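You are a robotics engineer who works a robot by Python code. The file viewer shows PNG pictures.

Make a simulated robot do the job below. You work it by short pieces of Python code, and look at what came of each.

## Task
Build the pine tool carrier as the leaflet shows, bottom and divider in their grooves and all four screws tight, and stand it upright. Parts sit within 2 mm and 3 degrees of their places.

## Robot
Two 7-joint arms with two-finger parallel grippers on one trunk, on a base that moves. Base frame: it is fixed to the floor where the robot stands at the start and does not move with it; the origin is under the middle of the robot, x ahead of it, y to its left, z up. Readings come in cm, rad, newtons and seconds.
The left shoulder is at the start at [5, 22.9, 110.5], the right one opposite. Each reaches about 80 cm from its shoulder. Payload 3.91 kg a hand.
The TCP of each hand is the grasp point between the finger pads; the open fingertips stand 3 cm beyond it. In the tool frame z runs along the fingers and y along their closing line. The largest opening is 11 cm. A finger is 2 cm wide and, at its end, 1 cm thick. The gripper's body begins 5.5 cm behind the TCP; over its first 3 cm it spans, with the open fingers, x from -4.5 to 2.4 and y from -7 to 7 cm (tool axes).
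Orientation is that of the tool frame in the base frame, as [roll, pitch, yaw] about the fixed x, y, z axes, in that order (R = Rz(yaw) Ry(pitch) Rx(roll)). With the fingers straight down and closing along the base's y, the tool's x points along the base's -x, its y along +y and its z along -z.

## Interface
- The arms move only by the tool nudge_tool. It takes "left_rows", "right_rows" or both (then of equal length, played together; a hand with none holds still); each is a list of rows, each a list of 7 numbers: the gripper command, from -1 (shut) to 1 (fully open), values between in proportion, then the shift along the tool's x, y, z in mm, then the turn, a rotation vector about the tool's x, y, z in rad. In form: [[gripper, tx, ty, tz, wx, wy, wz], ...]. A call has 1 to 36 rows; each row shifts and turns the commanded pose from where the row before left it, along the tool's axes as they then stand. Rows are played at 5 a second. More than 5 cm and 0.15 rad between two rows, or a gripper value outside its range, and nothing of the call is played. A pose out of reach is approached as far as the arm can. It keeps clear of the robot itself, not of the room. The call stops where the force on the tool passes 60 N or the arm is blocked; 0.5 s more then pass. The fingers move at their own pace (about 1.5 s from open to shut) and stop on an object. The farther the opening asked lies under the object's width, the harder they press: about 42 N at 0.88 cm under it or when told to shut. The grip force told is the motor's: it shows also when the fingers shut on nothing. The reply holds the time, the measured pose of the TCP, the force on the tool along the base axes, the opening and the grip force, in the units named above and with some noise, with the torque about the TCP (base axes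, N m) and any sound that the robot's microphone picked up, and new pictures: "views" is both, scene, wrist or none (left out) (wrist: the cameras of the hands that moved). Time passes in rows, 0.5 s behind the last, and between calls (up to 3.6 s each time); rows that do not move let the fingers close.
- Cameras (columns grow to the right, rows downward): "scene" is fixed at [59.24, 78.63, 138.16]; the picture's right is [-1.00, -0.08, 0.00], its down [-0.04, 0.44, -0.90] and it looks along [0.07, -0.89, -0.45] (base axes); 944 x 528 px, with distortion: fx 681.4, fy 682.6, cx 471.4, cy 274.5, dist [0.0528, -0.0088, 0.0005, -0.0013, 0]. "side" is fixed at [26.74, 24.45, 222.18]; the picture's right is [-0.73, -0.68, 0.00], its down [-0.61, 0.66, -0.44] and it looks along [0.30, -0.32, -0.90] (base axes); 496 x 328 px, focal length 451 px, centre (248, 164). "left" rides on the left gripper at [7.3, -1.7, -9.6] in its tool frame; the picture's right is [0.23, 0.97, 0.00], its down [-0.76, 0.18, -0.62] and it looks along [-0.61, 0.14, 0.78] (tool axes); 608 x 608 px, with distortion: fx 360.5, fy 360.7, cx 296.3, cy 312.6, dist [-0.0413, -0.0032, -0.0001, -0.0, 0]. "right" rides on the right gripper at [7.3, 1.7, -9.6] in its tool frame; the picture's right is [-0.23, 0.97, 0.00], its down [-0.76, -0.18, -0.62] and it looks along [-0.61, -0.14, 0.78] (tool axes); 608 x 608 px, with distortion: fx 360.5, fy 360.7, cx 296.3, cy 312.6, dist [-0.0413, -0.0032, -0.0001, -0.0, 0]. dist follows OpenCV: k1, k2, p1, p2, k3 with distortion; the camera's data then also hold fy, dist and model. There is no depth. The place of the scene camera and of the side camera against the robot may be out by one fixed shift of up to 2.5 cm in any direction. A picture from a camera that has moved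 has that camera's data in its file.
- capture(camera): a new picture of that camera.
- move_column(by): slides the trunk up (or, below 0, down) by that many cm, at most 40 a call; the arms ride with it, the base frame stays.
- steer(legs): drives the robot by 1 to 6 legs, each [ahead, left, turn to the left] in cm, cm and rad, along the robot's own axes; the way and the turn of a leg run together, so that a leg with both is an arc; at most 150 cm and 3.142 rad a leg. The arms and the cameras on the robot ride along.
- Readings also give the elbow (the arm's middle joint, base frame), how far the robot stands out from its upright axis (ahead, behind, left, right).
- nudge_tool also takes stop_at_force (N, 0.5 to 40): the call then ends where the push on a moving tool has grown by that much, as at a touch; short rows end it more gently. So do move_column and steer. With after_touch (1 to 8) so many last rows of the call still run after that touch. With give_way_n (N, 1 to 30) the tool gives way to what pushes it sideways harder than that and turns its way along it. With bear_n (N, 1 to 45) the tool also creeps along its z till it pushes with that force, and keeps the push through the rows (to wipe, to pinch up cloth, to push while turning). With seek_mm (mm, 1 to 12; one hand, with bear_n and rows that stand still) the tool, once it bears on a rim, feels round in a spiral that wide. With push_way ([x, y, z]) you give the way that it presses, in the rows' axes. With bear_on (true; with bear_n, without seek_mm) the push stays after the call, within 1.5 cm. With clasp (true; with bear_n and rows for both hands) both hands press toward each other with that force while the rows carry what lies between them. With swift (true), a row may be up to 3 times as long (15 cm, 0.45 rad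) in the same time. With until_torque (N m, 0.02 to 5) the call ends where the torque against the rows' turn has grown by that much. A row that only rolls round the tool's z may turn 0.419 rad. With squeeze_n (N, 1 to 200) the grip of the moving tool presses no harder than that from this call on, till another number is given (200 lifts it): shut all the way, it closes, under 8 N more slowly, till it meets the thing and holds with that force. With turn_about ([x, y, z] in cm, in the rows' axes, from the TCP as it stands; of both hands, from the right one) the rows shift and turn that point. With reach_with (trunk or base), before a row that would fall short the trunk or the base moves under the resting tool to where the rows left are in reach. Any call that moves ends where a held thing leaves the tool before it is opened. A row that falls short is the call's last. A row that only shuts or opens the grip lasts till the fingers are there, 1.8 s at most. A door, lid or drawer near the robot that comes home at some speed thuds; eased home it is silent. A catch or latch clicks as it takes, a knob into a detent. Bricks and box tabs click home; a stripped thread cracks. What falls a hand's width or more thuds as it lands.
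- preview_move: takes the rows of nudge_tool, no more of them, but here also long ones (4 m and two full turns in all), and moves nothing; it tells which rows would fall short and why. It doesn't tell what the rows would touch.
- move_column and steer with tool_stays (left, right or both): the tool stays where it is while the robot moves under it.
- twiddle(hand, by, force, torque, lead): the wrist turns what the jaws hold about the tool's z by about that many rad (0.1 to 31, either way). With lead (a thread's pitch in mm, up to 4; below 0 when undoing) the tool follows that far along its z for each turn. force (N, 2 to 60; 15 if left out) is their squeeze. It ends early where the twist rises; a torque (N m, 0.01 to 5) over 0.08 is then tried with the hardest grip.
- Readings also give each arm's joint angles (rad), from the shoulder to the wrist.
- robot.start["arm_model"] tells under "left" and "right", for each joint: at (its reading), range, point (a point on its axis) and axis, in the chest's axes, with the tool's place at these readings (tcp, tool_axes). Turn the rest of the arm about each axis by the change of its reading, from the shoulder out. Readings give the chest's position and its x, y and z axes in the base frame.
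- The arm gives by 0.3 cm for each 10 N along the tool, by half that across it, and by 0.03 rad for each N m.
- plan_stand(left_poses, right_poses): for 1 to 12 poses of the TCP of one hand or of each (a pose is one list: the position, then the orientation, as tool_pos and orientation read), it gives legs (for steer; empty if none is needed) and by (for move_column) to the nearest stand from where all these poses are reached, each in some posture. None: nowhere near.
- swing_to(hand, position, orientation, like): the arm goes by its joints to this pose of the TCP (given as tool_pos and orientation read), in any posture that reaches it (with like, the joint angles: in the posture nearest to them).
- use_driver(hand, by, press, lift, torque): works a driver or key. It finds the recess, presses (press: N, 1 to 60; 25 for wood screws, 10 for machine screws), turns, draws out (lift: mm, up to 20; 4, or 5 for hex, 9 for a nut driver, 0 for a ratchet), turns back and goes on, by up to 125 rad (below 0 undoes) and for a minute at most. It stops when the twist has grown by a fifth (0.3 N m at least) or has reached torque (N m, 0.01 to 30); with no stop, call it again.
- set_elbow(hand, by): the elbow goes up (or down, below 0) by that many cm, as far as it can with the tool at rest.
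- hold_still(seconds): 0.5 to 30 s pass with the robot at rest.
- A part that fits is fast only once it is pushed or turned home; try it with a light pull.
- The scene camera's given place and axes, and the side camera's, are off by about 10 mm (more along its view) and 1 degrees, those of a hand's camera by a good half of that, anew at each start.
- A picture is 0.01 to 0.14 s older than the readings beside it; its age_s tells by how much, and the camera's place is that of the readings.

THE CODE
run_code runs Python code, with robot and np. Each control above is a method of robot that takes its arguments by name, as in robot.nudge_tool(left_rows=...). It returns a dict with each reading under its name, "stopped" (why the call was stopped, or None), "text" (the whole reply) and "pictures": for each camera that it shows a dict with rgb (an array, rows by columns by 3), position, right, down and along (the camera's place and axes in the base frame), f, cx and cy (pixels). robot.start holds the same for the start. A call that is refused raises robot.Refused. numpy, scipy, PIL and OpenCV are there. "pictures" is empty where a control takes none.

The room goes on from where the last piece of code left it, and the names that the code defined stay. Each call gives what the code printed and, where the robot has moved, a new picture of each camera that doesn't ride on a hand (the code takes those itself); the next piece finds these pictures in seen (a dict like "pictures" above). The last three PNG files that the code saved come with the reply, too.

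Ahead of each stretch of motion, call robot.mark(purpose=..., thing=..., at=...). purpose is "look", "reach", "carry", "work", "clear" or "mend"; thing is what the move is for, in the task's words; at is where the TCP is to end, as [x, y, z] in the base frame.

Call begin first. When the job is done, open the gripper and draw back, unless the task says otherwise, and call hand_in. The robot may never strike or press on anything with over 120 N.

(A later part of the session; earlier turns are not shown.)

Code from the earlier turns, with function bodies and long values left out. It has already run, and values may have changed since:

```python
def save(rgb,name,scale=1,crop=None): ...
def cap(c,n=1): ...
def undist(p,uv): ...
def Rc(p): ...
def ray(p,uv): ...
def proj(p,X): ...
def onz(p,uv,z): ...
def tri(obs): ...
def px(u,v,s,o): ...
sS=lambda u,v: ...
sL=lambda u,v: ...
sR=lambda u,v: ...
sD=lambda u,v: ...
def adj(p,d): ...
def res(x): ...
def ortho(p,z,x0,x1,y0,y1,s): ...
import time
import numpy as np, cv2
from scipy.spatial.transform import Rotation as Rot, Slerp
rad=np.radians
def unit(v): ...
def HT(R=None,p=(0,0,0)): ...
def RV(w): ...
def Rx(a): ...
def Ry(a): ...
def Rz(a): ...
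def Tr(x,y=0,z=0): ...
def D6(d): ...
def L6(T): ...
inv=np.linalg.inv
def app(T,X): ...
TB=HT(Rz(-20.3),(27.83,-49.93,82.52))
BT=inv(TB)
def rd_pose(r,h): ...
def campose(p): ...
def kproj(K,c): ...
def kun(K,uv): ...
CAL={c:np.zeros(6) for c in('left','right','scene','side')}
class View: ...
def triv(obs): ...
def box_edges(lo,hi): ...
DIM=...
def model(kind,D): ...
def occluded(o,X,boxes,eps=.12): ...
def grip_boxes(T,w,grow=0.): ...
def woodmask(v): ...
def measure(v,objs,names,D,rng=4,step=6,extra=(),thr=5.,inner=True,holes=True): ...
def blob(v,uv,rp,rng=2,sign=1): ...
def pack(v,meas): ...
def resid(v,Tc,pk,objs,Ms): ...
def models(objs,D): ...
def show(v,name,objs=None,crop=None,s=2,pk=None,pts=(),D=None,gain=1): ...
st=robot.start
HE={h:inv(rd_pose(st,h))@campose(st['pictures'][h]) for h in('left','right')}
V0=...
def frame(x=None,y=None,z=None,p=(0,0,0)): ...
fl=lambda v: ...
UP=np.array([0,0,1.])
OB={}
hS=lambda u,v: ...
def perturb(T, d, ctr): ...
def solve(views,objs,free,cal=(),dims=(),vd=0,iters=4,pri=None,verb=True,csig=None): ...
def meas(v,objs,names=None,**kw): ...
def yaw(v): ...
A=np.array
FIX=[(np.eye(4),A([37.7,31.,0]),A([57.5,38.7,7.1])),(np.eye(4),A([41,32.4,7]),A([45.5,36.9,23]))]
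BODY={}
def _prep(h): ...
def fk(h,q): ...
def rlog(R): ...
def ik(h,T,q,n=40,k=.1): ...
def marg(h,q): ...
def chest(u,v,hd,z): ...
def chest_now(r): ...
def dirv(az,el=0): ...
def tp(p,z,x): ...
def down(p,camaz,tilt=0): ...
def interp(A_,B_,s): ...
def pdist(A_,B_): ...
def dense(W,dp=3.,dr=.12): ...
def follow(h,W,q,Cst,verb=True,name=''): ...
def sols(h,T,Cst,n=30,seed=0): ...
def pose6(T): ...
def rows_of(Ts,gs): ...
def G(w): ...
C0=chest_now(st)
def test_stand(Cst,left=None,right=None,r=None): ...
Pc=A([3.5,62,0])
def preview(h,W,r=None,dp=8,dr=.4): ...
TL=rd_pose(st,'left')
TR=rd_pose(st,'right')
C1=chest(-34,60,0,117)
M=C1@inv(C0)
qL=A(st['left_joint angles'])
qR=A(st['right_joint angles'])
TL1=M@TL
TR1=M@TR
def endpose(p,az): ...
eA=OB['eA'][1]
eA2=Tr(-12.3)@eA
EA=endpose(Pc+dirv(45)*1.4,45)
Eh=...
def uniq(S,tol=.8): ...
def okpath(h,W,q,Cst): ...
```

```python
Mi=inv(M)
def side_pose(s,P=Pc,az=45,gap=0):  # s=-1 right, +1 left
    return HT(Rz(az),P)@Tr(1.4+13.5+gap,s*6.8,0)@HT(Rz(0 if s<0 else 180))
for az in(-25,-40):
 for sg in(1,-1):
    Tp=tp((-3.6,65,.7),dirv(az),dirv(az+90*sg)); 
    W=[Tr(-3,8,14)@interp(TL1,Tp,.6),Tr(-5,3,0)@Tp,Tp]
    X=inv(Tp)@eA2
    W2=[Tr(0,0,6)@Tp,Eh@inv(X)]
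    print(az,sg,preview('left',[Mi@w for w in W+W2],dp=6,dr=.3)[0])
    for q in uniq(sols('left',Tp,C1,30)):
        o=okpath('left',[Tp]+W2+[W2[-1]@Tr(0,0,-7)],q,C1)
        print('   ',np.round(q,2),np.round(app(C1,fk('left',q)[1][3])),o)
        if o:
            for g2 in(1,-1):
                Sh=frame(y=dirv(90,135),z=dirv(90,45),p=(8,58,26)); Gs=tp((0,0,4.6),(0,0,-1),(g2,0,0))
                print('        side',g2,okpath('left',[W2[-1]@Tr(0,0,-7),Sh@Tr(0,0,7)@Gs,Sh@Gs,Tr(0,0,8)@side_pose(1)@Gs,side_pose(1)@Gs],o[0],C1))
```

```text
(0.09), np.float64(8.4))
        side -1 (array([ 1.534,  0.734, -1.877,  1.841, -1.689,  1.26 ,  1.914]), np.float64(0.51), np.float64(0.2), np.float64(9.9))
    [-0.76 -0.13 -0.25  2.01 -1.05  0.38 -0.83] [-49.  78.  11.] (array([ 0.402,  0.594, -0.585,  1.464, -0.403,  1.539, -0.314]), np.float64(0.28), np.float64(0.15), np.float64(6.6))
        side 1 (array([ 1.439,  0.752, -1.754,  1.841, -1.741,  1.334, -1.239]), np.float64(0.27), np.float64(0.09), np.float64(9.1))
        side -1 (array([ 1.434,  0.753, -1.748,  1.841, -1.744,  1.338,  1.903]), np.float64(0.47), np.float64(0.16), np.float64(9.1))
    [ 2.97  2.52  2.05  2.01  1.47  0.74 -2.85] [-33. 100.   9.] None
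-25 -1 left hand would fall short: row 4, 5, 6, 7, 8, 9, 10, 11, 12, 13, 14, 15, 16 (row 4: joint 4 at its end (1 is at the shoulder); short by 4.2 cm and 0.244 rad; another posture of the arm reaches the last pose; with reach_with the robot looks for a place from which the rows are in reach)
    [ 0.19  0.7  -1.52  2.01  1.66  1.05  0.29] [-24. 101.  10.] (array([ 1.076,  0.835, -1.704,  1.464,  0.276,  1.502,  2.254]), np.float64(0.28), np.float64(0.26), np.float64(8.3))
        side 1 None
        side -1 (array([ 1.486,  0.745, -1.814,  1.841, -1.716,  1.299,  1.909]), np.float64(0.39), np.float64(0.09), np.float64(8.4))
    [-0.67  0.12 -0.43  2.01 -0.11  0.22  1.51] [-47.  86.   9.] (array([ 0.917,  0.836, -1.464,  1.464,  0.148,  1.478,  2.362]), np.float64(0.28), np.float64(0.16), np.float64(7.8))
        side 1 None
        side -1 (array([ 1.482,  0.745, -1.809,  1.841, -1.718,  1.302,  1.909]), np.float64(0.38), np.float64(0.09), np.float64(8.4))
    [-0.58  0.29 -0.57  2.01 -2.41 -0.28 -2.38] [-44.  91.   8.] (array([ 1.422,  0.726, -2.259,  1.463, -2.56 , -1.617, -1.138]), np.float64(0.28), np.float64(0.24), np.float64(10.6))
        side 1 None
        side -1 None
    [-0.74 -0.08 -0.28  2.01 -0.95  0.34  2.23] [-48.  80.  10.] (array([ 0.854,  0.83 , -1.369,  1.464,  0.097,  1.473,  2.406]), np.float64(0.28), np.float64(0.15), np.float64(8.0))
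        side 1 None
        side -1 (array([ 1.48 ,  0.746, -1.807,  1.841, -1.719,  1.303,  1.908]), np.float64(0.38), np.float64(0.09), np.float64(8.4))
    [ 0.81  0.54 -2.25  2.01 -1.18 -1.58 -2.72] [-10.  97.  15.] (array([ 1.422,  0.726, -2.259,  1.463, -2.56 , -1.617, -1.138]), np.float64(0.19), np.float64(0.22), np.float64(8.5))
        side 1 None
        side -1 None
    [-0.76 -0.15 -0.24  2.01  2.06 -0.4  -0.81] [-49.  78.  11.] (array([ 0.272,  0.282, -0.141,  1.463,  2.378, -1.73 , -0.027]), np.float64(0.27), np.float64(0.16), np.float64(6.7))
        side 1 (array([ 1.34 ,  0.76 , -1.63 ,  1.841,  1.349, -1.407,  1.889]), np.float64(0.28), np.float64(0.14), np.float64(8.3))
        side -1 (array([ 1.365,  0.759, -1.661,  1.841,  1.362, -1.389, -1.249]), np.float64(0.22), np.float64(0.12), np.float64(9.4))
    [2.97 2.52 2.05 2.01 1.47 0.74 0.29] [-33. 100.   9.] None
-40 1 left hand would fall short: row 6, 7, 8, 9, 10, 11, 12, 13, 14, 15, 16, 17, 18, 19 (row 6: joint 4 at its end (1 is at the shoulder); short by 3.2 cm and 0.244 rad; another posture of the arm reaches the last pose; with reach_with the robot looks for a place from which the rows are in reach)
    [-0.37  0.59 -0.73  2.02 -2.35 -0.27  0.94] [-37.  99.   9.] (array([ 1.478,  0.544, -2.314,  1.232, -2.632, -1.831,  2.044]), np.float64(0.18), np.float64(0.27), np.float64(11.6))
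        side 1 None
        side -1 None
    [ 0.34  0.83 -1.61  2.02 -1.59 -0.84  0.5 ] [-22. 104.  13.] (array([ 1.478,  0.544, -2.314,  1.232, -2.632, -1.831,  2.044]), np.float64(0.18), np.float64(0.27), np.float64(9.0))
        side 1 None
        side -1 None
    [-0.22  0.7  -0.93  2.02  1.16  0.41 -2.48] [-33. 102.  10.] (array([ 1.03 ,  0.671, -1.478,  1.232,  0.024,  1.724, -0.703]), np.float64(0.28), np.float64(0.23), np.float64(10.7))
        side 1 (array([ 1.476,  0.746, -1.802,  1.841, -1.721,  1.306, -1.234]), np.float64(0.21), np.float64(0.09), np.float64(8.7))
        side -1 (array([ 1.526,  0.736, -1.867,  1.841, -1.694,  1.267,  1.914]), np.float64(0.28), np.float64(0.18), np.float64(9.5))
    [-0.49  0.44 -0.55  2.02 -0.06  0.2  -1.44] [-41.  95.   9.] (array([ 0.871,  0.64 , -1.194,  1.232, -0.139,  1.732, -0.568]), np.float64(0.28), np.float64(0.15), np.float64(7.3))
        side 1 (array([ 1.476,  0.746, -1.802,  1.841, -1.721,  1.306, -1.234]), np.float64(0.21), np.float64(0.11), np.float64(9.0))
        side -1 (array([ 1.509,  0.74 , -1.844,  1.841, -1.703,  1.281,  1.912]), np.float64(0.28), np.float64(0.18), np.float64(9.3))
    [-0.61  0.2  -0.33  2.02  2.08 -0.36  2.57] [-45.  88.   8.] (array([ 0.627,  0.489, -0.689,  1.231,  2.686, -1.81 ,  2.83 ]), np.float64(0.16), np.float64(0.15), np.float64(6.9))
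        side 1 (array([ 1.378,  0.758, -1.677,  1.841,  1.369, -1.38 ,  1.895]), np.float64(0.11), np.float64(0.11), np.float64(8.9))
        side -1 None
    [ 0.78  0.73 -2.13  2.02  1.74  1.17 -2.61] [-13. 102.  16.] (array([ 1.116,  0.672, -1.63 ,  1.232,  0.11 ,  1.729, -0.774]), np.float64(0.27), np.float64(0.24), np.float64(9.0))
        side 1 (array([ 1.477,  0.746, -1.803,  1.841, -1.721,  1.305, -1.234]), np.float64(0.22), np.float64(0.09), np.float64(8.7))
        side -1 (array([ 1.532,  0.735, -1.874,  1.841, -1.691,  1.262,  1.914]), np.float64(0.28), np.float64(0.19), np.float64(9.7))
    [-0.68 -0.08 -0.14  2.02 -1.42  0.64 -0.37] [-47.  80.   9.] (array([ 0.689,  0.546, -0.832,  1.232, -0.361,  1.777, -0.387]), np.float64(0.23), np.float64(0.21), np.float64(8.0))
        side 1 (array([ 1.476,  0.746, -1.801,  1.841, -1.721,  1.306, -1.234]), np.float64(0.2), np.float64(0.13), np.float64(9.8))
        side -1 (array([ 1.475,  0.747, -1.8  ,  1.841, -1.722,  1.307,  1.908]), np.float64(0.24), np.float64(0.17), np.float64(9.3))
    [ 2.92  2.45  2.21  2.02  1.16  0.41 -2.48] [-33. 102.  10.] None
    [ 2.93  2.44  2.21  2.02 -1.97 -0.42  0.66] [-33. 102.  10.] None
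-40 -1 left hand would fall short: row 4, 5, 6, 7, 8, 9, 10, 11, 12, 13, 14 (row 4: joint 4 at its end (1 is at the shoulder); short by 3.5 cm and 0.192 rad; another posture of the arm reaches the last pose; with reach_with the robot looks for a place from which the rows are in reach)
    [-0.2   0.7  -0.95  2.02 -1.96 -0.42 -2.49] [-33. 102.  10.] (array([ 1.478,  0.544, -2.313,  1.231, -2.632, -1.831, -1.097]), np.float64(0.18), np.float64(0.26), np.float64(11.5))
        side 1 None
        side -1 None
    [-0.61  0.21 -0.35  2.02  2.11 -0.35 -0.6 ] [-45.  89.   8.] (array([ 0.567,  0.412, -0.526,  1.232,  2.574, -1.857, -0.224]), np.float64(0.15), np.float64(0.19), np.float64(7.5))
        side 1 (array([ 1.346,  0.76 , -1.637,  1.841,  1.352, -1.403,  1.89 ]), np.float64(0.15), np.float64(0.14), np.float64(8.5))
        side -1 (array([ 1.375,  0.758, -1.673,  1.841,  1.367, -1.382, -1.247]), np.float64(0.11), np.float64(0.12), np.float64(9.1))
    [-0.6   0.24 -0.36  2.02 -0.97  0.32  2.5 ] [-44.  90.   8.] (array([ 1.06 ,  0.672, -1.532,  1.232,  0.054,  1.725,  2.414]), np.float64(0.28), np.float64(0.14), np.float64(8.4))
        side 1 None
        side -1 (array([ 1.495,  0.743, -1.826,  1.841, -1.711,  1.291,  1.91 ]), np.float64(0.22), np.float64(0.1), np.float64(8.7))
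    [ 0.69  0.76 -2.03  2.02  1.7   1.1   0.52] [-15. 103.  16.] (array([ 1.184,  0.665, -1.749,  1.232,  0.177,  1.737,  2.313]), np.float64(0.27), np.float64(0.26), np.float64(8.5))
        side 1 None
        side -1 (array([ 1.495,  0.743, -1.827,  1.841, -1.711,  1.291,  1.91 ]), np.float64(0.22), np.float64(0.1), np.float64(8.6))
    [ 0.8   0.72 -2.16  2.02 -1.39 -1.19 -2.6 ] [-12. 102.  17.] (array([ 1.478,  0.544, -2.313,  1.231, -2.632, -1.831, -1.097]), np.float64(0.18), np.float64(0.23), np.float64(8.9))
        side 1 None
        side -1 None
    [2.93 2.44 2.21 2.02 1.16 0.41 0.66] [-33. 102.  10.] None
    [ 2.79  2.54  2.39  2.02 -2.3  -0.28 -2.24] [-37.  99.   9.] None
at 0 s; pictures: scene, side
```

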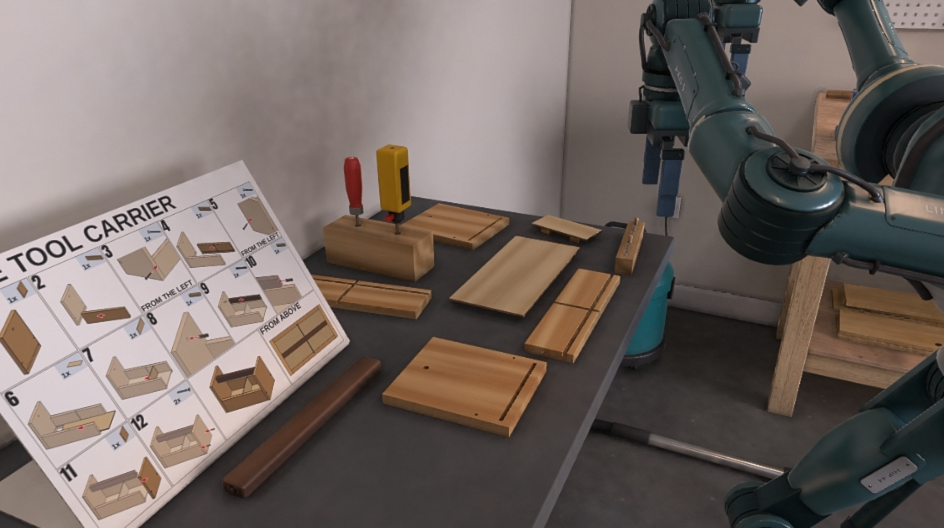

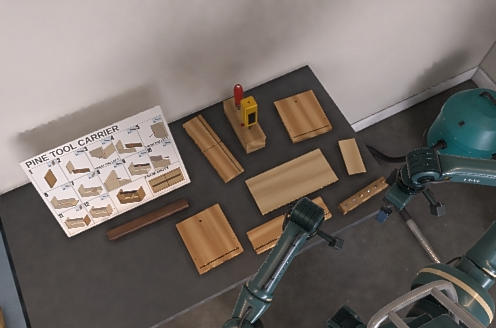

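```python
lib4=r'''
class St: pass
S=St(); S.r=robot.start; S.cmd={}; S.g={'left':1.,'right':1.}; S.log=[]
HS=('left','right')
def TP(h): return rd_pose(S.r,h)
def QQ(h): return np.array(S.r[h+'_joint angles'])
def FF(h): return BT[:3,:3]@np.array(S.r[h+'_force'])
def MM(h): return BT[:3,:3]@np.array(S.r[h+'_wrist_torque'])
def CH(): return chest_now(S.r)
def took(r,hs=HS,verb=True):
    if 'left_tool_pos' in r or 'right_tool_pos' in r: S.r={**S.r,**r}
    S.last=r; S.log.append(r.get('text'))
    known=set(robot.start)|{'pictures'}
    ex={k:v for k,v in r.items() if k not in known}
    if verb:
        if r.get('stopped') or ex: print('STOP:',r.get('stopped'),ex)
        for h in hs:
            T=TP(h); e=''
            if h in S.cmd: d=S.cmd[h]; e='err %s %s'%(np.round(T[:3,3]-d[:3,3],2),np.round(rlog(T[:3,:3]@d[:3,:3].T),3))
            print(h[0].upper(),np.round(T[:3,3],2),e,'F',np.round(FF(h),1),'M',np.round(MM(h),2),'w',S.r[h+'_width'],S.r[h+'_gripper_force'],'q',np.round(QQ(h),2))
    return r
def mark(purpose,thing,T):
    p=T[:3,3] if np.ndim(T)==2 else T
    robot.mark(purpose=purpose,thing=thing,at=[round(float(x),1) for x in app(TB,p)])
def timeline(T0,g0,W):
    """W: list of (pose[,speed cm/row[,opening cm]]) -> sample times"""
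    ts=[0.]; Ts=[T0]; gs=[g0]
    for w in W:
        w=w if isinstance(w,tuple) else (w,)
        v=w[1] if len(w)>1 and w[1] else 4.; p,r=pdist(Ts[-1],w[0])
        ts.append(ts[-1]+max(p/v,r/min(.135,.05*v),1e-3)); Ts.append(w[0]); gs.append(G(w[2]) if len(w)>2 else gs[-1])
    return np.array(ts),Ts,gs
def plan(sm=2.,tail=0,base=None,**Ws):
    tl={h:timeline((base or {}).get(h,S.cmd.get(h,TP(h))),S.g[h],W) for h,W in Ws.items() if W}
    tot=max(t[0][-1] for t in tl.values()); n=int(np.ceil(tot+sm-1e-6)); out={}
    for h,(ts,Ts,gs) in tl.items():
        ts=ts*(n-sm)/ts[-1] if n>sm else ts; P=np.array([T[:3,3] for T in Ts]); sl=Slerp(ts,Rot.from_matrix([T[:3,:3] for T in Ts]))
        L=[Ts[0]]; g=[]
        for i in range(1,n+1):
            tt=np.clip(np.linspace(i-sm,i,11),0,ts[-1])
            L.append(HT(sl(tt).mean().as_matrix(),[np.interp(tt,ts,P[:,k]).mean() for k in range(3)]))
            g.append(gs[min(max(int(np.searchsorted(ts,i-sm/2-.5)),1),len(gs)-1)])
        L[-1]=Ts[-1]; g[-1]=gs[-1]; out[h]=(L+[L[-1]]*tail,g+[g[-1]]*tail)
    return out
def prev(**Ws):
    pl=plan(**Ws); n=len(next(iter(pl.values()))[1]); k=int(np.ceil(n/36))
    rows={}
    for h,(L,g) in pl.items():
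        ix=list(range(0,n,k))+[n]; rows[h+'_rows']=rows_of([L[i] for i in ix],[1]*99)
    t=robot.preview_move(**rows)['text']; print('preview',n,'rows:',t); return t=='every row is in reach'
def go(left=None,right=None,sm=2.,tail=0,check=True,verb=True,**kw):
    if check and not prev(left=left,right=right,sm=sm): raise RuntimeError('out of reach')
    pl=plan(sm=sm,tail=tail,left=left,right=right); n=len(next(iter(pl.values()))[1]); k=int(np.ceil(n/36)); cuts=np.linspace(0,n,k+1).round().astype(int)
    for a,b in zip(cuts[:-1],cuts[1:]):
        r=robot.nudge_tool(**{h+'_rows':rows_of(L[a:b+1],g[a:b]) for h,(L,g) in pl.items()},**kw)
        for h,(L,g) in pl.items(): S.cmd[h]=L[b]; S.g[h]=g[b-1]
        took(r,list(pl),verb and (b==n or bool(r['stopped'])))
        if r['stopped']:
            for h in pl: S.cmd.pop(h,None)
            break
    return r
def grip(h,w,n=1,**kw):
    S.g[h]=G(w); return took(robot.nudge_tool(**{h+'_rows':[[G(w),0,0,0,0,0,0]]*n},**kw),[h])
def jpath(h,T,like,n=8,Cst=None):
    """tool poses along the straight way in the joints to pose T"""
    Cst=CH() if Cst is None else Cst; q0=QQ(h); q1,er=ik(h,inv(Cst)@T,like,30,k=0); assert er<5e-3,er
    return [Cst@fk(h,q0+(q1-q0)*s)[0] for s in np.linspace(0,1,n+1)[1:-1]]+[T]
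def drive(u,v,hd,**kw):
    x,y,a=S.r['robot x, y, heading']; c=CH(); d=inv(HT(Rz(yaw(c[:3,0])),(c[0,3],c[1,3],0)))@HT(Rz(hd),(u,v,0)); th=rad(yaw(d[:3,0]))
    V=np.eye(2) if abs(th)<1e-6 else np.array([[np.sin(th),np.cos(th)-1],[1-np.cos(th),np.sin(th)]])/th
    l=np.linalg.solve(V,d[:2,3]); r=robot.steer(legs=[[float(l[0]),float(l[1]),float(th)]],**kw); S.cmd={}; took(r)
    c=CH(); print('chest',np.round(c[:3,3],2),round(yaw(c[:3,0]),2)); return r
def look(c,n=2):
    ps=[robot.capture(camera=c)['pictures'][c] for i in range(n)]; p=dict(ps[-1]); p['f32']=np.mean([q['rgb'].astype(np.float32) for q in ps],0)
    v=View(c,p,TP(c),S.r[c+'_width']) if c in HS else View(c,p); v.mask=woodmask(v)
    v.extra=list(FIX)+[b for h in HS if h!=c for b in grip_boxes(TP(h),S.r[h+'_width'],.4)]
    if c in HS: v.mask|=BODY[c]
    if c=='scene': v.mask|=LEAF
    v.keys=list(NOW.values()); return v
'''
open('lib4.py','w').write(lib4); exec(lib4)
m=np.zeros((528,944),np.uint8); cv2.fillPoly(m,[A([[0,250],[243,155],[355,343],[140,530],[0,530]])],1); LEAF=m>0
NOW={k:k for k in OB}
for v in V0.values(): v.keys=list(OB)
VIEWS=list(V0.values())
mark('reach','first end board',M@TL)
r=drive(-34,60,0); print(r['text'])
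r=took(robot.move_column(by=6.5)); print(CH()[:3,3])
vl=look('left'); vr=look('right')
for v in(vl,vr): print(L6(inv(v.tool)@v.T0)[:3], L6(inv(HE[v.c])@inv(v.tool)@v.T0))
show(vl,'l.png',OB,s=2); show(vr,'r.png',OB,s=2)
```

```text
L [ 6.75 51.63 25.66]  F [0.1 0.6 0.4] M [ 0.04 -0.02 -0.03] w 11.03 0.1 q [ 1.67 -0.08 -1.13  1.34  1.58 -2.01  1.45]
R [-5.23 29.78 34.16]  F [ 0.4 -0.  -0.5] M [ 0.01 -0.02 -0.04] w 11.0 0.1 q [ 0.    2.13  0.64  2.04 -0.78  1.79 -2.4 ]
chest [-34.14  59.92  28.05] -0.03
clock: 2.6
left_tool_pos: [52.07, -3.85, 108.18]
left_orientation: [3.139, -0.002, 2.788]
left_force: [0.3, 0.5, 0.4]
left_wrist_torque: [0.03, -0.03, -0.03]
left_width: 11.03
left_gripper_force: 0.1
left_joint angles: [1.674, -0.084, -1.134, 1.339, 1.578, -2.011, 1.449]
left_elbow: [56.79, 22.97, 114.62]
right_tool_pos: [33.26, -20.19, 116.68]
right_orientation: [3.14, -0.001, 2.785]
right_force: [0.4, -0.2, -0.5]
right_wrist_torque: [0.0, -0.02, -0.04]
right_width: 11.0
right_gripper_force: 0.1
right_joint angles: [0.0, 2.126, 0.637, 2.035, -0.775, 1.789, -2.396]
right_elbow: [6.21, -30.05, 127.92]
trunk travel left (down, up): [-32.5, 17.8]
robot x, y, heading: [17.09, 18.07, -0.357]
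stands out: [45.3, 29.5, 29.5, 56.1]
chest position: [16.6, 18.11, 110.57]
chest axes: [[0.9377, -0.3475, 0.0003], [0.3475, 0.9377, 0.0004], [-0.0004, -0.0003, 1.0]]
L [ 6.77 51.71 32.13]  F [-0.3  0.1 -0.2] M [ 0.02 -0.02 -0.02] w 11.03 0.0 q [ 1.67 -0.08 -1.13  1.34  1.58 -2.01  1.45]
R [-5.14 29.97 40.73]  F [-0.4 -0.1 -0.1] M [ 0.02 -0.   -0.01] w 11.0 0.1 q [ 0.    2.12  0.64  2.04 -0.78  1.79 -2.4 ]
[-34.053  60.035  34.45 ]
[ 7.287 -1.539 -9.599] [ 0.212  0.035  0.073 -0.    -0.002 -0.   ]
[ 7.172  1.806 -9.418] [-0.038 -0.165  0.14  -0.001 -0.006 -0.003]
at 4 s; pictures: scene, side, l.png, r.png
```

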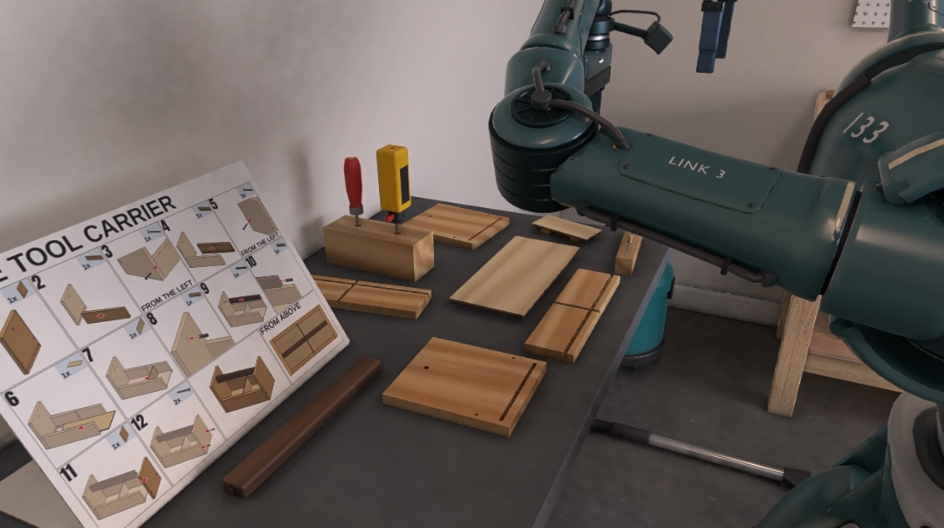

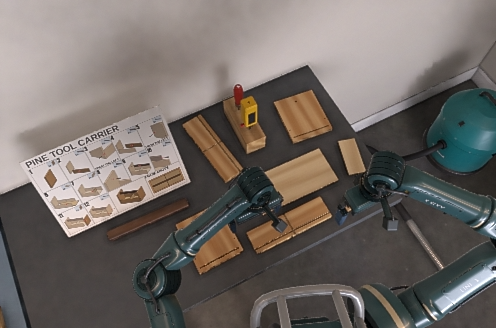

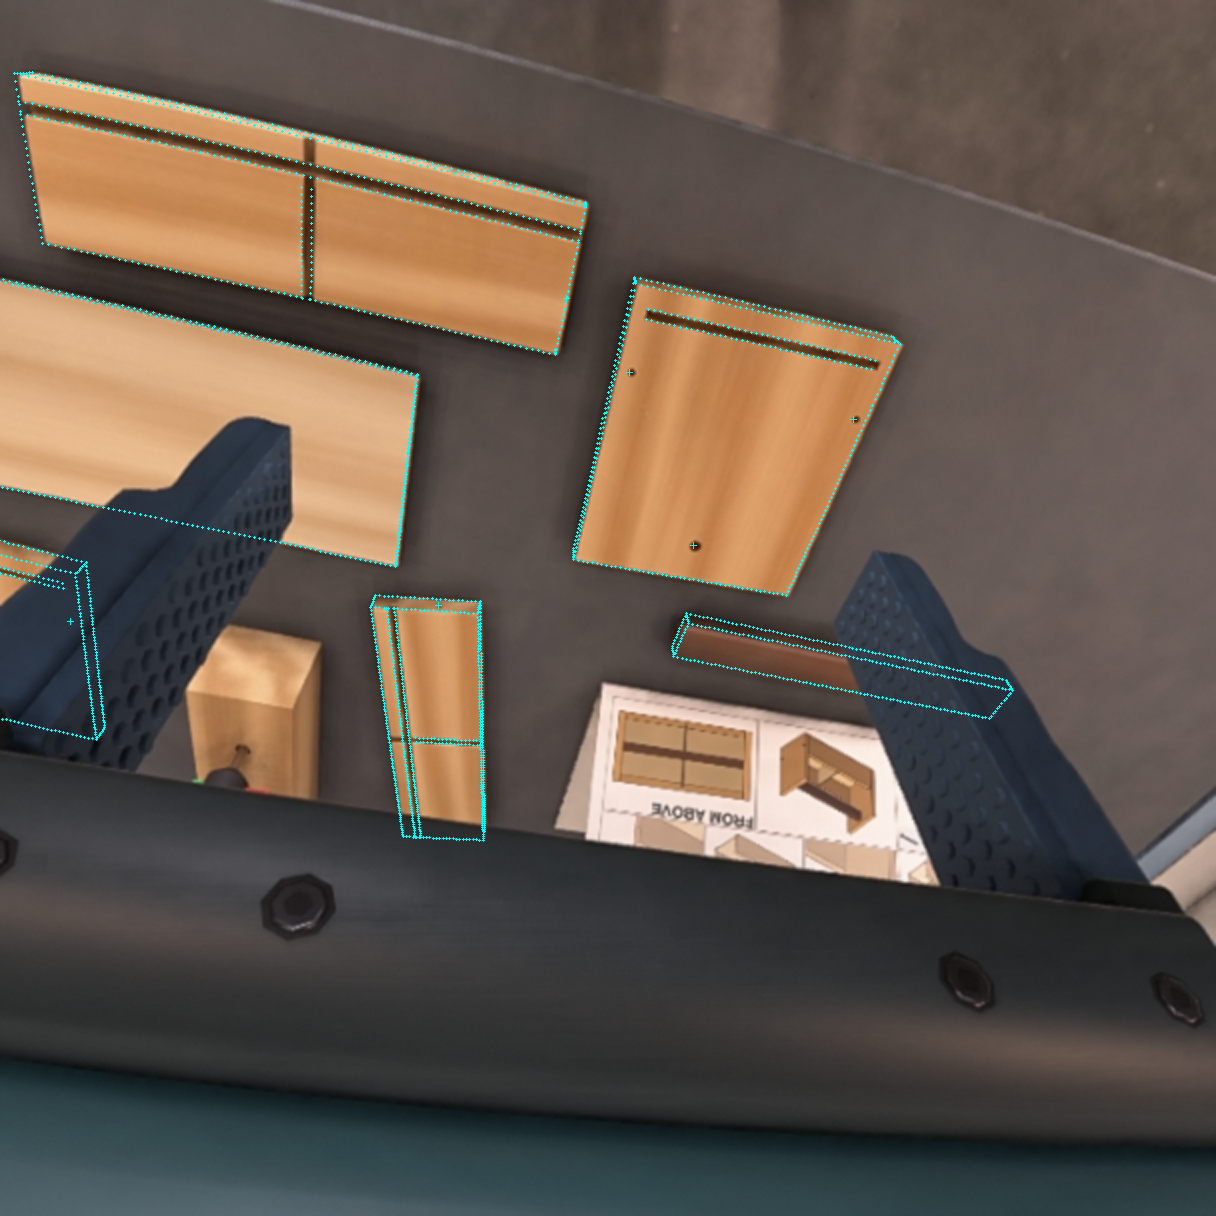

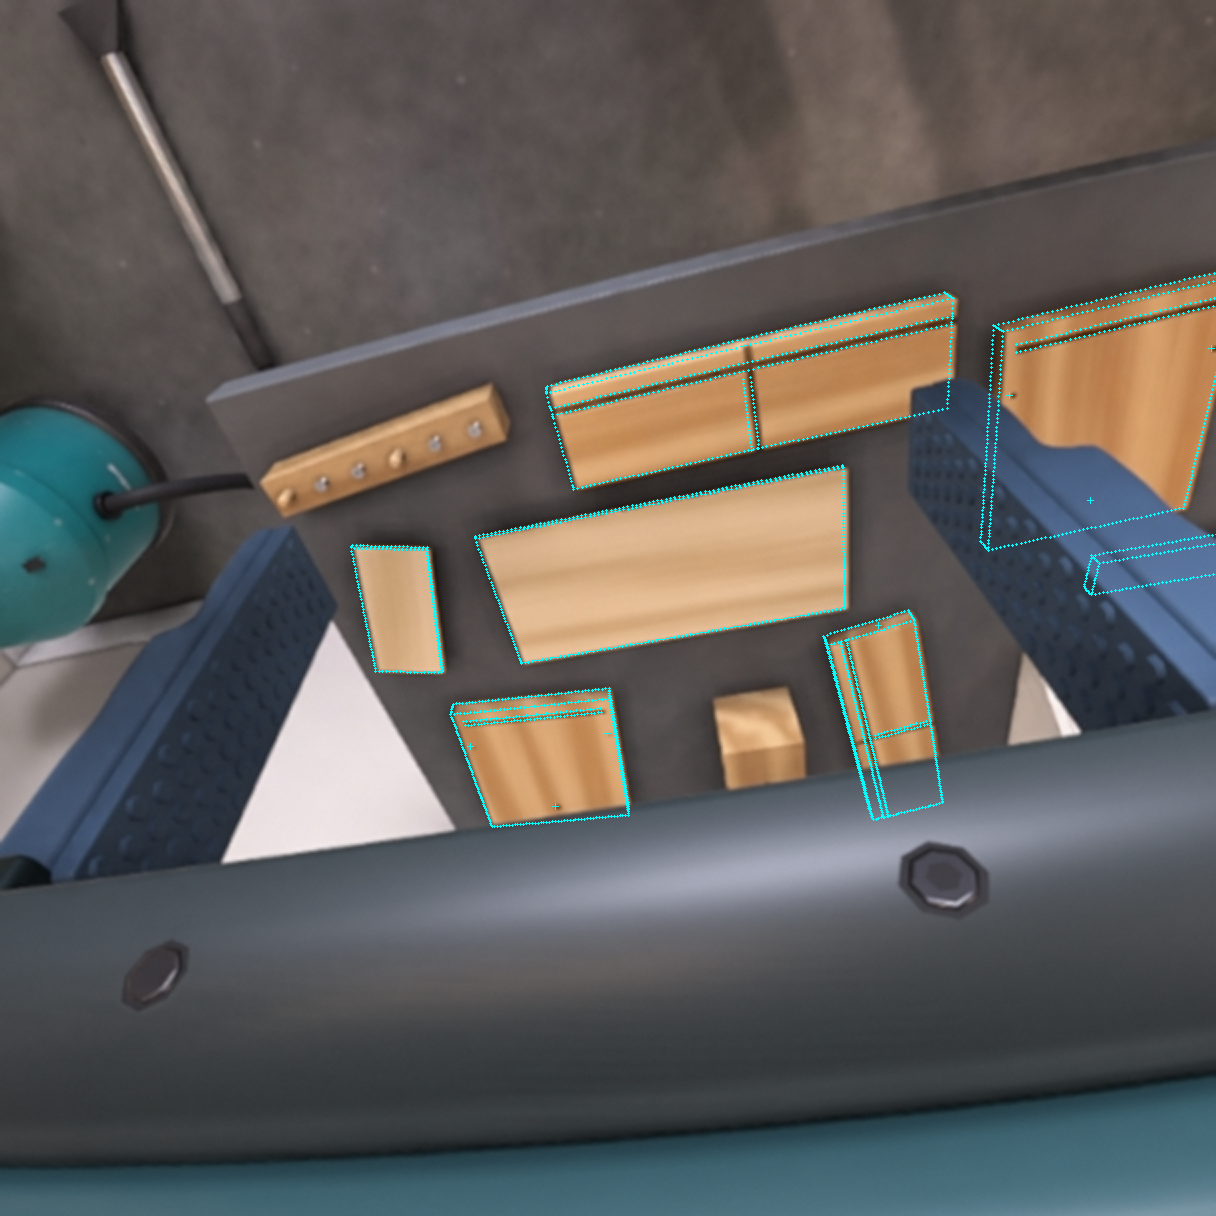

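```python
VS=(.06,.001)
for h,sgn in(('left',-1),('right',1)):
    T=HE[h].copy(); T[:3,3]=(7.3,1.7*sgn,-9.6); CAL[h]=L6(inv(T)@HE[h]@D6(CAL[h])); HE[h]=T
VIEWS+=[vl,vr]
DIM['hw']=3.;DIM['ht']=1.8; OB['han']=('handle',Tr(0,0,.9-OB['han'][1][2,3])@OB['han'][1])
BOARDS=['eA','eB','sA','sB','bot','div']
for rng in (3,1.5):
    for v in VIEWS: meas(v,OB,BOARDS,rng=rng,thr=3,step=5)
    sd=solve(VIEWS,OB,{k:'xyzc' for k in BOARDS},cal=CAL,dims=[d for d in DIM if d not in('gw','hw','ht')],vd=1)
def report(sd):
    print({k:(round(float(v),2),round(float(sd.get(('d',k),0)),2)) for k,v in DIM.items()})
    for c in CAL: print(c,CAL[c],np.round([sd.get(('c',c,j),0) for j in range(6)],3))
report(sd)
for k,(kd,T) in OB.items(): print(k,T[:3,3],round(yaw(T[:3,2] if kd in('end','div') else T[:3,0]),2))
Tpush=tp((26.3,62.9,3.4),dirv(0,-65),dirv(180,-25))
for sg,like in((1,[0.2,.7,-1.5,2.,-1.45,-1.05,.3]),(-1,[0.19,0.7,-1.52,2.01,1.66,1.05,0.29]),(-1,[-.5,.3,-.5,2.01,2.3,-.35,-.6])):
    Tp=tp((-3.6,65,.7),dirv(-25),dirv(-25+90*sg)); X=inv(Tp)@eA2
    W=jpath('left',Tp@Tr(0,0,-6),like); print(np.round([w[:3,3] for w in W]).tolist())
    prev(left=W+[Tp,Tr(0,0,6)@Tp,Eh@inv(X)])
prev(right=[Tr(0,0,8)@Tpush,Tpush])
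W=jpath('right',Tr(0,0,8)@Tpush,[1.42,0.05,-1.53,1.11,-2.11,1.33,-2.02]); print(np.round([w[:3,3] for w in W]).tolist()); prev(right=W)
```

```text
fit [('scene', 365, 0.09), ('side', 124, 0.06), ('left', 425, 0.12), ('right', 196, 0.06), ('left', 401, 0.06), ('right', 375, 0.07)]
fit [('scene', 377, 0.09), ('side', 125, 0.05), ('left', 421, 0.11), ('right', 175, 0.06), ('left', 407, 0.05), ('right', 384, 0.07)]
{'W': (15.17, 0.06), 'H': (17.72, 0.06), 't': (1.38, 0.03), 'L': (27.15, 0.09), 'Hs': (7.56, 0.03), 'g0': (1.15, 0.02), 'g1': (1.67, 0.02), 'gw': (6.6, 0.0), 'sh': (4.68, 0.03), 'sy': (6.83, 0.03), 'dh': (15.07, 0.06), 'bl': (28.32, 0.1), 'bw': (13.29, 0.11), 'bt': (0.21, 0.14), 'dl': (13.08, 0.16), 'dH': (5.96, 0.06), 'dg': (0.27, 0.02), 'dx': (-0.0, 0.03), 'hw': (3.0, 0.0), 'ht': (1.8, 0.0)}
left [ 0.275  0.188 -0.275 -0.001  0.006 -0.001] [0.189 0.218 0.218 0.003 0.003 0.004]
right [-0.087  0.296  0.607  0.002 -0.004  0.004] [0.197 0.22  0.221 0.003 0.003 0.004]
scene [ 1.241  0.566 -0.387 -0.003 -0.001  0.011] [0.492 0.347 0.402 0.002 0.004 0.003]
side [-0.474  0.092  0.166 -0.002 -0.003  0.007] [0.874 0.807 0.484 0.005 0.006 0.005]
eA [ 7.665 62.55   1.542] 1.79
eB [33.542 14.72   1.612] -5.83
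sA [ 5.025 38.023  0.81 ] 90.15
sB [46.151 44.449  0.835] -171.33
bot [21.783 29.924  1.568] 88.8
div [20.413  7.186  1.568] 74.46
han [30.436 77.859  0.9  ] 88.51
[[14.0, 55.0, 24.0], [19.0, 60.0, 16.0], [21.0, 64.0, 10.0], [19.0, 68.0, 5.0], [16.0, 70.0, 1.0], [9.0, 70.0, -1.0], [1.0, 69.0, -1.0], [-9.0, 68.0, 1.0]]
preview 37 rows: left hand would fall short: row 10, 11, 12, 13 (row 10: the arm would meet the robot's body; short by 1.0 cm and 0.035 rad; another posture of the arm reaches the last pose; with reach_with the robot looks for a place from which the rows are in reach)
[[8.0, 48.0, 25.0], [8.0, 46.0, 18.0], [7.0, 45.0, 13.0], [5.0, 46.0, 9.0], [3.0, 48.0, 6.0], [-0.0, 53.0, 4.0], [-4.0, 60.0, 2.0], [-9.0, 68.0, 1.0]]
preview 35 rows: left hand would fall short: row 18, 19, 20 (row 18: the arm would meet the robot's body; short by 1.1 cm and 0.052 rad; another posture of the arm reaches the last pose; with reach_with the robot looks for a place from which the rows are in reach)
[[2.0, 48.0, 26.0], [-3.0, 45.0, 24.0], [-5.0, 44.0, 24.0], [-5.0, 45.0, 24.0], [-3.0, 48.0, 21.0], [-2.0, 54.0, 16.0], [-3.0, 60.0, 8.0], [-9.0, 68.0, 1.0]]
preview 47 rows: left hand would fall short: row 13, 14, 15, 16, 17, 18 (row 13: the arm would meet the robot's body; short by 1.5 cm and 0.07 rad; another posture of the arm reaches the last pose; with reach_with the robot looks for a place from which the rows are in reach)
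preview 18 rows: right hand would fall short: row 7, 8, 9, 10, 11, 12, 13, 14, 15, 16, 17, 18 (row 7: the arm would meet the other arm; short by 1.7 cm and 0.017 rad; another posture of the arm reaches the last pose; with reach_with the robot looks for a place from which the rows are in reach)
[[-1.0, 23.0, 38.0], [3.0, 18.0, 32.0], [8.0, 19.0, 24.0], [14.0, 24.0, 17.0], [19.0, 34.0, 11.0], [22.0, 45.0, 9.0], [24.0, 55.0, 9.0], [26.0, 63.0, 11.0]]
preview 24 rows: right hand would fall short: row 17, 18, 19, 20, 21, 22, 23 (row 17: joint 1, 2 at its end (1 is at the shoulder); short by 4.1 cm and 0.07 rad; another posture of the arm reaches the last pose; with reach_with the robot looks for a place from which the rows are in reach)
at 4 s; pictures: scene, side
```

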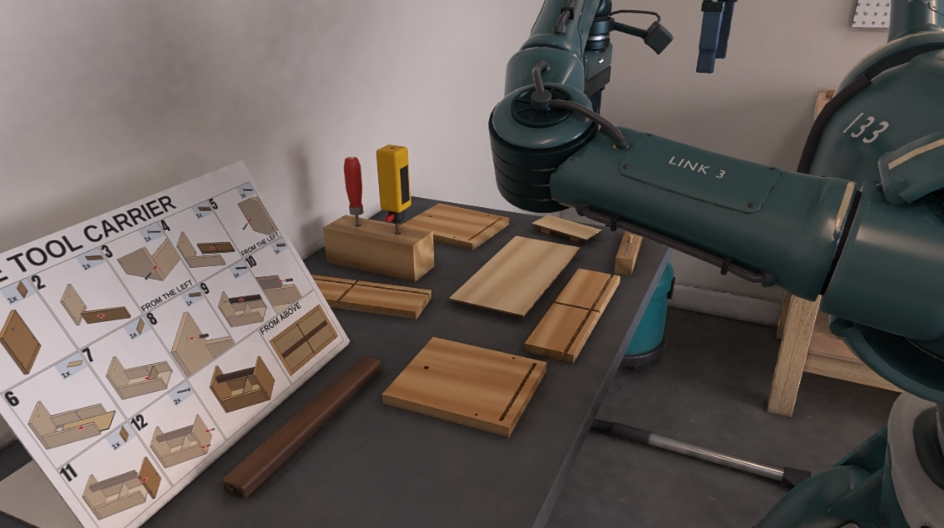

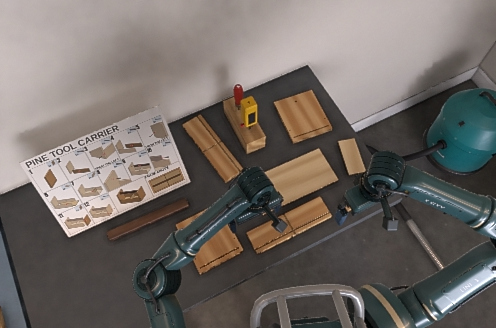

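```python
lib5=r'''
def boxpts(lo,hi,d=1.):
    ax=[np.linspace(l,h,max(2,int(np.ceil((h-l)/d))+1)) for l,h in zip(lo,hi)]
    g=np.stack(np.meshgrid(*ax,indexing='ij'),-1).reshape(-1,3)
    return g[((np.abs(g-lo)<1e-9)|(np.abs(g-hi)<1e-9)).any(1)]
def handpts(h,w):
    A=np.array; sg=-1 if h=='left' else 1
    f=np.vstack([boxpts(lo,hi,.7) for T,lo,hi in grip_boxes(np.eye(4),w)[1:]])
    b=np.vstack([boxpts(A([-4.5,-7,-11.]),A([2.8,7,-5.5])),boxpts(A([-4.5,-4.5,-23.5]),A([4.5,4.5,-11.]),1.5),boxpts(A([5.5,1.7*sg-2,-13.]),A([10.5,1.7*sg+2,-8.5]))])
    return f,b
def sdf(X,T,lo,hi):
    p=app(inv(T),X); q=np.abs(p-(lo+hi)/2)-(hi-lo)/2
    return np.linalg.norm(np.maximum(q,0),axis=1)+np.minimum(q.max(1),0)
def world(skip=()):
    A=np.array; I=np.eye(4)
    B={'table':(I,A([0,0,-3.]),A([62,120,0.])),'wall':(I,A([62,-80,-80.]),A([70,200,200.])),'block':FIX[0],'red':(I,A([50.5,32.7,7]),A([54,36.3,20.])),
       'rack':(HT(Rz(95.8),(6.1,11.8,0)),A([-9.1,-1.5,0]),A([9.1,1.5,4.7])),'leaflet':(HT(Ry(30.4),(36.8,60,0)),A([0,0,0.]),A([1,44,31.]))}
    if len(FIX)>1: B['driver']=FIX[1]
    for k,kk in NOW.items(): m=model(OB[kk][0],DIM); B[k]=(OB[kk][1],m['lo'],m['hi'])
    return {k:b for k,b in B.items() if k not in skip}
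def clear(h,Ts,w=11,held=None,skip=(),other=None,name=''):
    """least distances of fingers, hand body and a held box (X,lo,hi in the tool frame) to the things round"""
    B=world(skip); f,b=handpts(h,w); P={'fing':f,'body':b}
    if held is not None: P['held']=app(held[0],boxpts(held[1],held[2]))
    res={}
    for i,T in enumerate(Ts):
        if other is not None:
            To,wo=other[0][min(i,len(other[0])-1)],other[1]; sg=1 if h=='left' else -1; A=np.array
            for j,bb in enumerate(grip_boxes(To,wo)+[(To,A([-4.5,-4.5,-23.5]),A([4.5,4.5,-11.])),(To,A([5.5,1.7*sg-2,-13.]),A([10.5,1.7*sg+2,-8.5]))]): B['other%d'%j]=bb
        for pk,X in P.items():
            Y=app(T,X)
            for k,bx in B.items():
                d=sdf(Y,*bx).min(); key=(pk,k)
                if key not in res or d<res[key][0]: res[key]=(d,i)
    print('clear',h,name,[(k[0],k[1],round(float(d),1),i) for k,(d,i) in sorted(res.items(),key=lambda x:x[1][0])[:5] if d<6])
def heldbox(X,kind): m=model(kind,DIM); return (X,m['lo'],m['hi'])
def wpath(T0,T1,via=(0,0,0),n=8,back=19.,Rm=None):
    """wrist point on a bowed line, the hand turning evenly (through Rm if given)"""
    w0=app(T0,[0,0,-back]); w1=app(T1,[0,0,-back]); out=[]
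    for s in np.linspace(0,1,n+1)[1:]:
        R=interp(T0,T1,s) if Rm is None else (interp(T0,Rm,2*s) if s<.5 else interp(Rm,T1,2*s-1))
        out.append(HT(R[:3,:3],w0*(1-s)+w1*s+4*s*(1-s)*np.array(via,float))@Tr(0,0,back))
    return out
def path_of(h,W,**kw): return plan(**{h:W},**kw)[h][0]
'''
open('lib5.py','w').write(lib5); exec(lib5)
eA=OB['eA'][1]; eA2=Tr(-12.6)@eA
Eh=frame(x=dirv(-75,30+90),z=dirv(-75,30),p=(2,68,18))
for sg in(1,-1):
  for via in((0,8,4),(3,12,5)):
    Tp=tp((-3.6,65,.8),dirv(-25),dirv(-25+90*sg)); X=inv(Tp)@eA2
    W=wpath(TP('left'),Tp@Tr(0,0,-6),via)
    prev(left=W+[Tp,Tr(0,0,6)@Tp,Eh@inv(X),Eh@inv(X)@Tr(0,0,-7)]); clear('left',path_of('left',W),8)
```

```text
preview 35 rows: left hand would fall short: row 11, 12, 13, 14, 15, 16, 17 (row 11: joint 4 at its end (1 is at the shoulder); short by 1.7 cm and 0.122 rad; another posture of the arm reaches the last pose; with reach_with the robot looks for a place from which the rows are in reach)
clear left  [('fing', 'table', 2.2, 17)]
preview 36 rows: left hand would fall short: row 12, 13, 14, 15, 16, 17, 18 (row 12: joint 4 at its end (1 is at the shoulder); short by 1.8 cm and 0.122 rad; another posture of the arm reaches the last pose; with reach_with the robot looks for a place from which the rows are in reach)
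clear left  [('fing', 'table', 1.7, 18)]
preview 32 rows: left hand would fall short: row 9, 10, 11, 12, 13, 14, 15 (row 9: joint 4 at its end (1 is at the shoulder); short by 2.1 cm and 0.105 rad; another posture of the arm reaches the last pose; with reach_with the robot looks for a place from which the rows are in reach)
clear left  [('fing', 'table', 3.3, 13)]
preview 32 rows: left hand would fall short: row 9, 10, 11, 12, 13, 14, 15 (row 9: joint 4 at its end (1 is at the shoulder); short by 1.0 cm and 0.052 rad; another posture of the arm reaches the last pose; with reach_with the robot looks for a place from which the rows are in reach)
clear left  [('fing', 'table', 2.2, 13)]
at 4 s; pictures: scene, side
```

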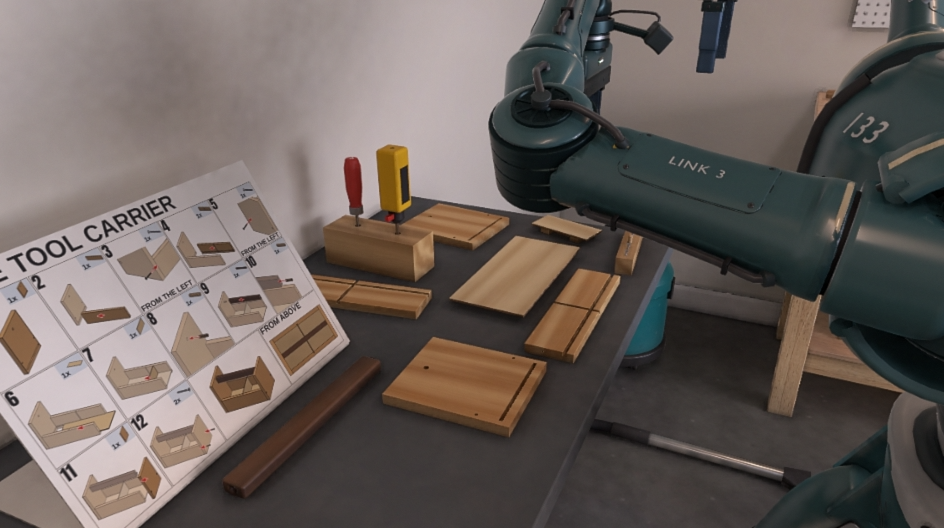

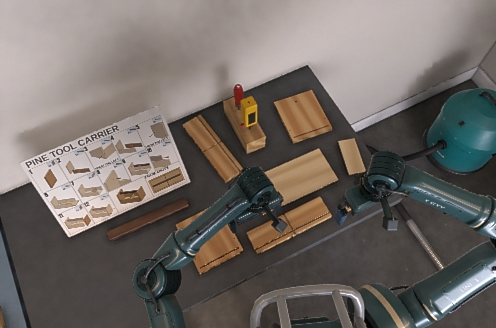

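```python
def atw(Rm,w): return HT(Rm[:3,:3],w)@Tr(0,0,19)
for sg in(1,-1):
  for w1,w2 in(((0,68,28),(-18,75,9)),((0,74,26),(-19,78,9))):
    Tp=tp((-3.6,65,.8),dirv(-25),dirv(-25+90*sg)); X=inv(Tp)@eA2
    W=[atw(interp(TP('left'),Tp,.65),w1),atw(Tp,w2),Tr(0,0,3)@Tp@Tr(0,0,-5),Tp@Tr(0,0,-5)]
    prev(left=W+[Tp,Tr(2,0,7)@Tp,Eh@inv(X),Eh@inv(X)@Tr(0,0,-7)]); clear('left',path_of('left',W),7)
    try: print(np.round(follow('left',[TP('left')]+W+[Tp],QQ('left'),CH(),False)[-1],2))
    except Exception as e: print(e)
```

```text
preview 38 rows: left hand would fall short: row 10, 11, 12 (row 10: the arm would meet the robot's body; short by 3.6 cm and 0.035 rad; another posture of the arm reaches the last pose; with reach_with the robot looks for a place from which the rows are in reach)
clear left  [('fing', 'table', 2.3, 20), ('body', 'table', 4.7, 18), ('fing', 'eA', 5.2, 18)]
[ 0.35  0.7  -1.69  2.01 -1.41 -1.17  0.3 ]
preview 38 rows: left hand would fall short: row 10, 11, 12 (row 10: the arm would meet the robot's body; short by 4.2 cm and 0.052 rad; another posture of the arm reaches the last pose; with reach_with the robot looks for a place from which the rows are in reach)
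clear left  [('fing', 'table', 2.6, 20), ('body', 'table', 5.0, 18), ('fing', 'eA', 5.4, 18)]
[ 0.35  0.7  -1.69  2.01 -1.41 -1.17  0.3 ]
preview 35 rows: left hand would fall short: row 16, 17, 18 (row 16: the arm would meet the robot's body; short by 2.3 cm and 0.035 rad; another posture of the arm reaches the last pose; with reach_with the robot looks for a place from which the rows are in reach)
clear left  [('fing', 'table', 2.4, 16), ('body', 'table', 4.6, 15), ('fing', 'eA', 5.4, 14)]
[-0.7   0.03 -0.36  2.01 -0.58  0.25  1.93]
preview 35 rows: left hand would fall short: row 16, 17, 18 (row 16: the arm would meet the robot's body; short by 1.8 cm and 0.017 rad; another posture of the arm reaches the last pose; with reach_with the robot looks for a place from which the rows are in reach)
clear left  [('fing', 'table', 2.6, 16), ('body', 'table', 4.8, 14), ('fing', 'eA', 5.5, 14)]
[-0.71  0.03 -0.36  2.01 -0.59  0.25  1.93]
at 4 s; pictures: scene, side
```

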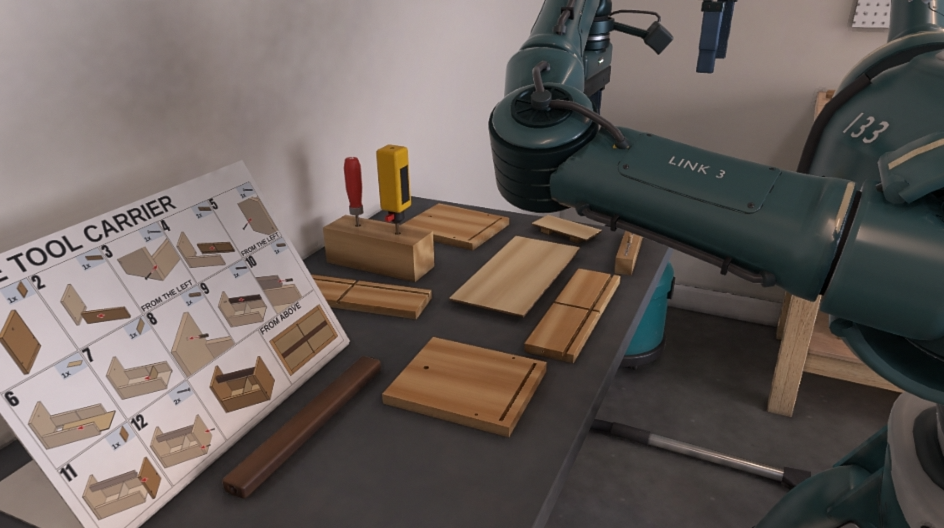

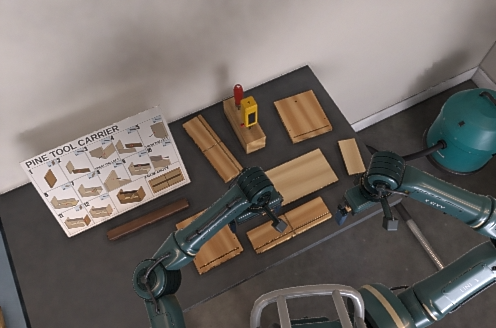

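```python
import io,contextlib
def quiet(f,*a,**k):
    b=io.StringIO()
    with contextlib.redirect_stdout(b): r=f(*a,**k)
    return r,b.getvalue()
t=time.time()
for sg,az in((1,-30),(-1,-40),(1,-40)):
  for f,w1,w2 in((.65,(2,74,26),(-14,80,8)),(.5,(4,74,30),(-14,82,11)),(.6,(2,70,24),(-16,76,6))):
    Tp=tp((-3.6,66,.8),dirv(az),dirv(az+90*sg)); X=inv(Tp)@eA2
    W=[atw(interp(TP('left'),Tp,f),w1),atw(Tp,w2),Tr(-2.5,0,3)@Tp,Tr(-2.5)@Tp]
    ok,txt=quiet(prev,left=W+[Tp,Tr(2,0,7)@Tp,Eh@inv(X),Eh@inv(X)@Tr(0,0,-7)]); print(sg,az,w1,txt[:150].strip()); clear('left',path_of('left',W),7)
print(time.time()-t)
```

```text
1 -30 (2, 74, 26) preview 39 rows: left hand would fall short: row 11 (row 11: the arm would meet the robot's body; short by 1.6 cm and 0.0 rad; another posture of the
clear left  [('fing', 'table', 1.2, 21), ('body', 'table', 1.8, 19), ('fing', 'eA', 2.7, 19)]
1 -30 (4, 74, 30) preview 39 rows: left hand would fall short: row 11, 12 (row 11: the arm would meet the robot's body; short by 1.5 cm and 0.0 rad; another posture of
clear left  [('fing', 'table', 1.9, 22), ('body', 'table', 3.9, 19), ('fing', 'eA', 5.2, 19)]
1 -30 (2, 70, 24) preview 38 rows: left hand would fall short: row 11 (row 11: the arm would meet the robot's body; short by 2.2 cm and 0.0 rad; another posture of the
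clear left  [('fing', 'table', 0.8, 20), ('body', 'table', 1.2, 18), ('fing', 'eA', 1.6, 18), ('body', 'eA', 5.1, 15)]
-1 -40 (2, 74, 26) preview 33 rows: every row is in reach
clear left  [('fing', 'table', 1.6, 15), ('body', 'table', 1.7, 14), ('fing', 'eA', 4.1, 13)]
-1 -40 (4, 74, 30) preview 34 rows: every row is in reach
clear left  [('fing', 'table', 2.2, 17), ('body', 'table', 3.3, 15)]
-1 -40 (2, 70, 24) preview 32 rows: every row is in reach
clear left  [('fing', 'table', 1.0, 15), ('body', 'table', 1.2, 14), ('fing', 'eA', 3.0, 12), ('body', 'eA', 4.9, 12)]
1 -40 (2, 74, 26) preview 39 rows: every row is in reach
clear left  [('fing', 'table', 1.6, 21), ('body', 'table', 2.2, 20), ('fing', 'eA', 3.7, 19)]
1 -40 (4, 74, 30) preview 39 rows: every row is in reach
clear left  [('fing', 'table', 2.2, 23), ('body', 'table', 4.1, 21)]
1 -40 (2, 70, 24) preview 38 rows: every row is in reach
clear left  [('fing', 'table', 1.1, 20), ('body', 'table', 1.7, 18), ('fing', 'eA', 2.6, 18), ('body', 'eA', 5.5, 15)]
4.656243324279785
at 4 s; pictures: scene, side
```

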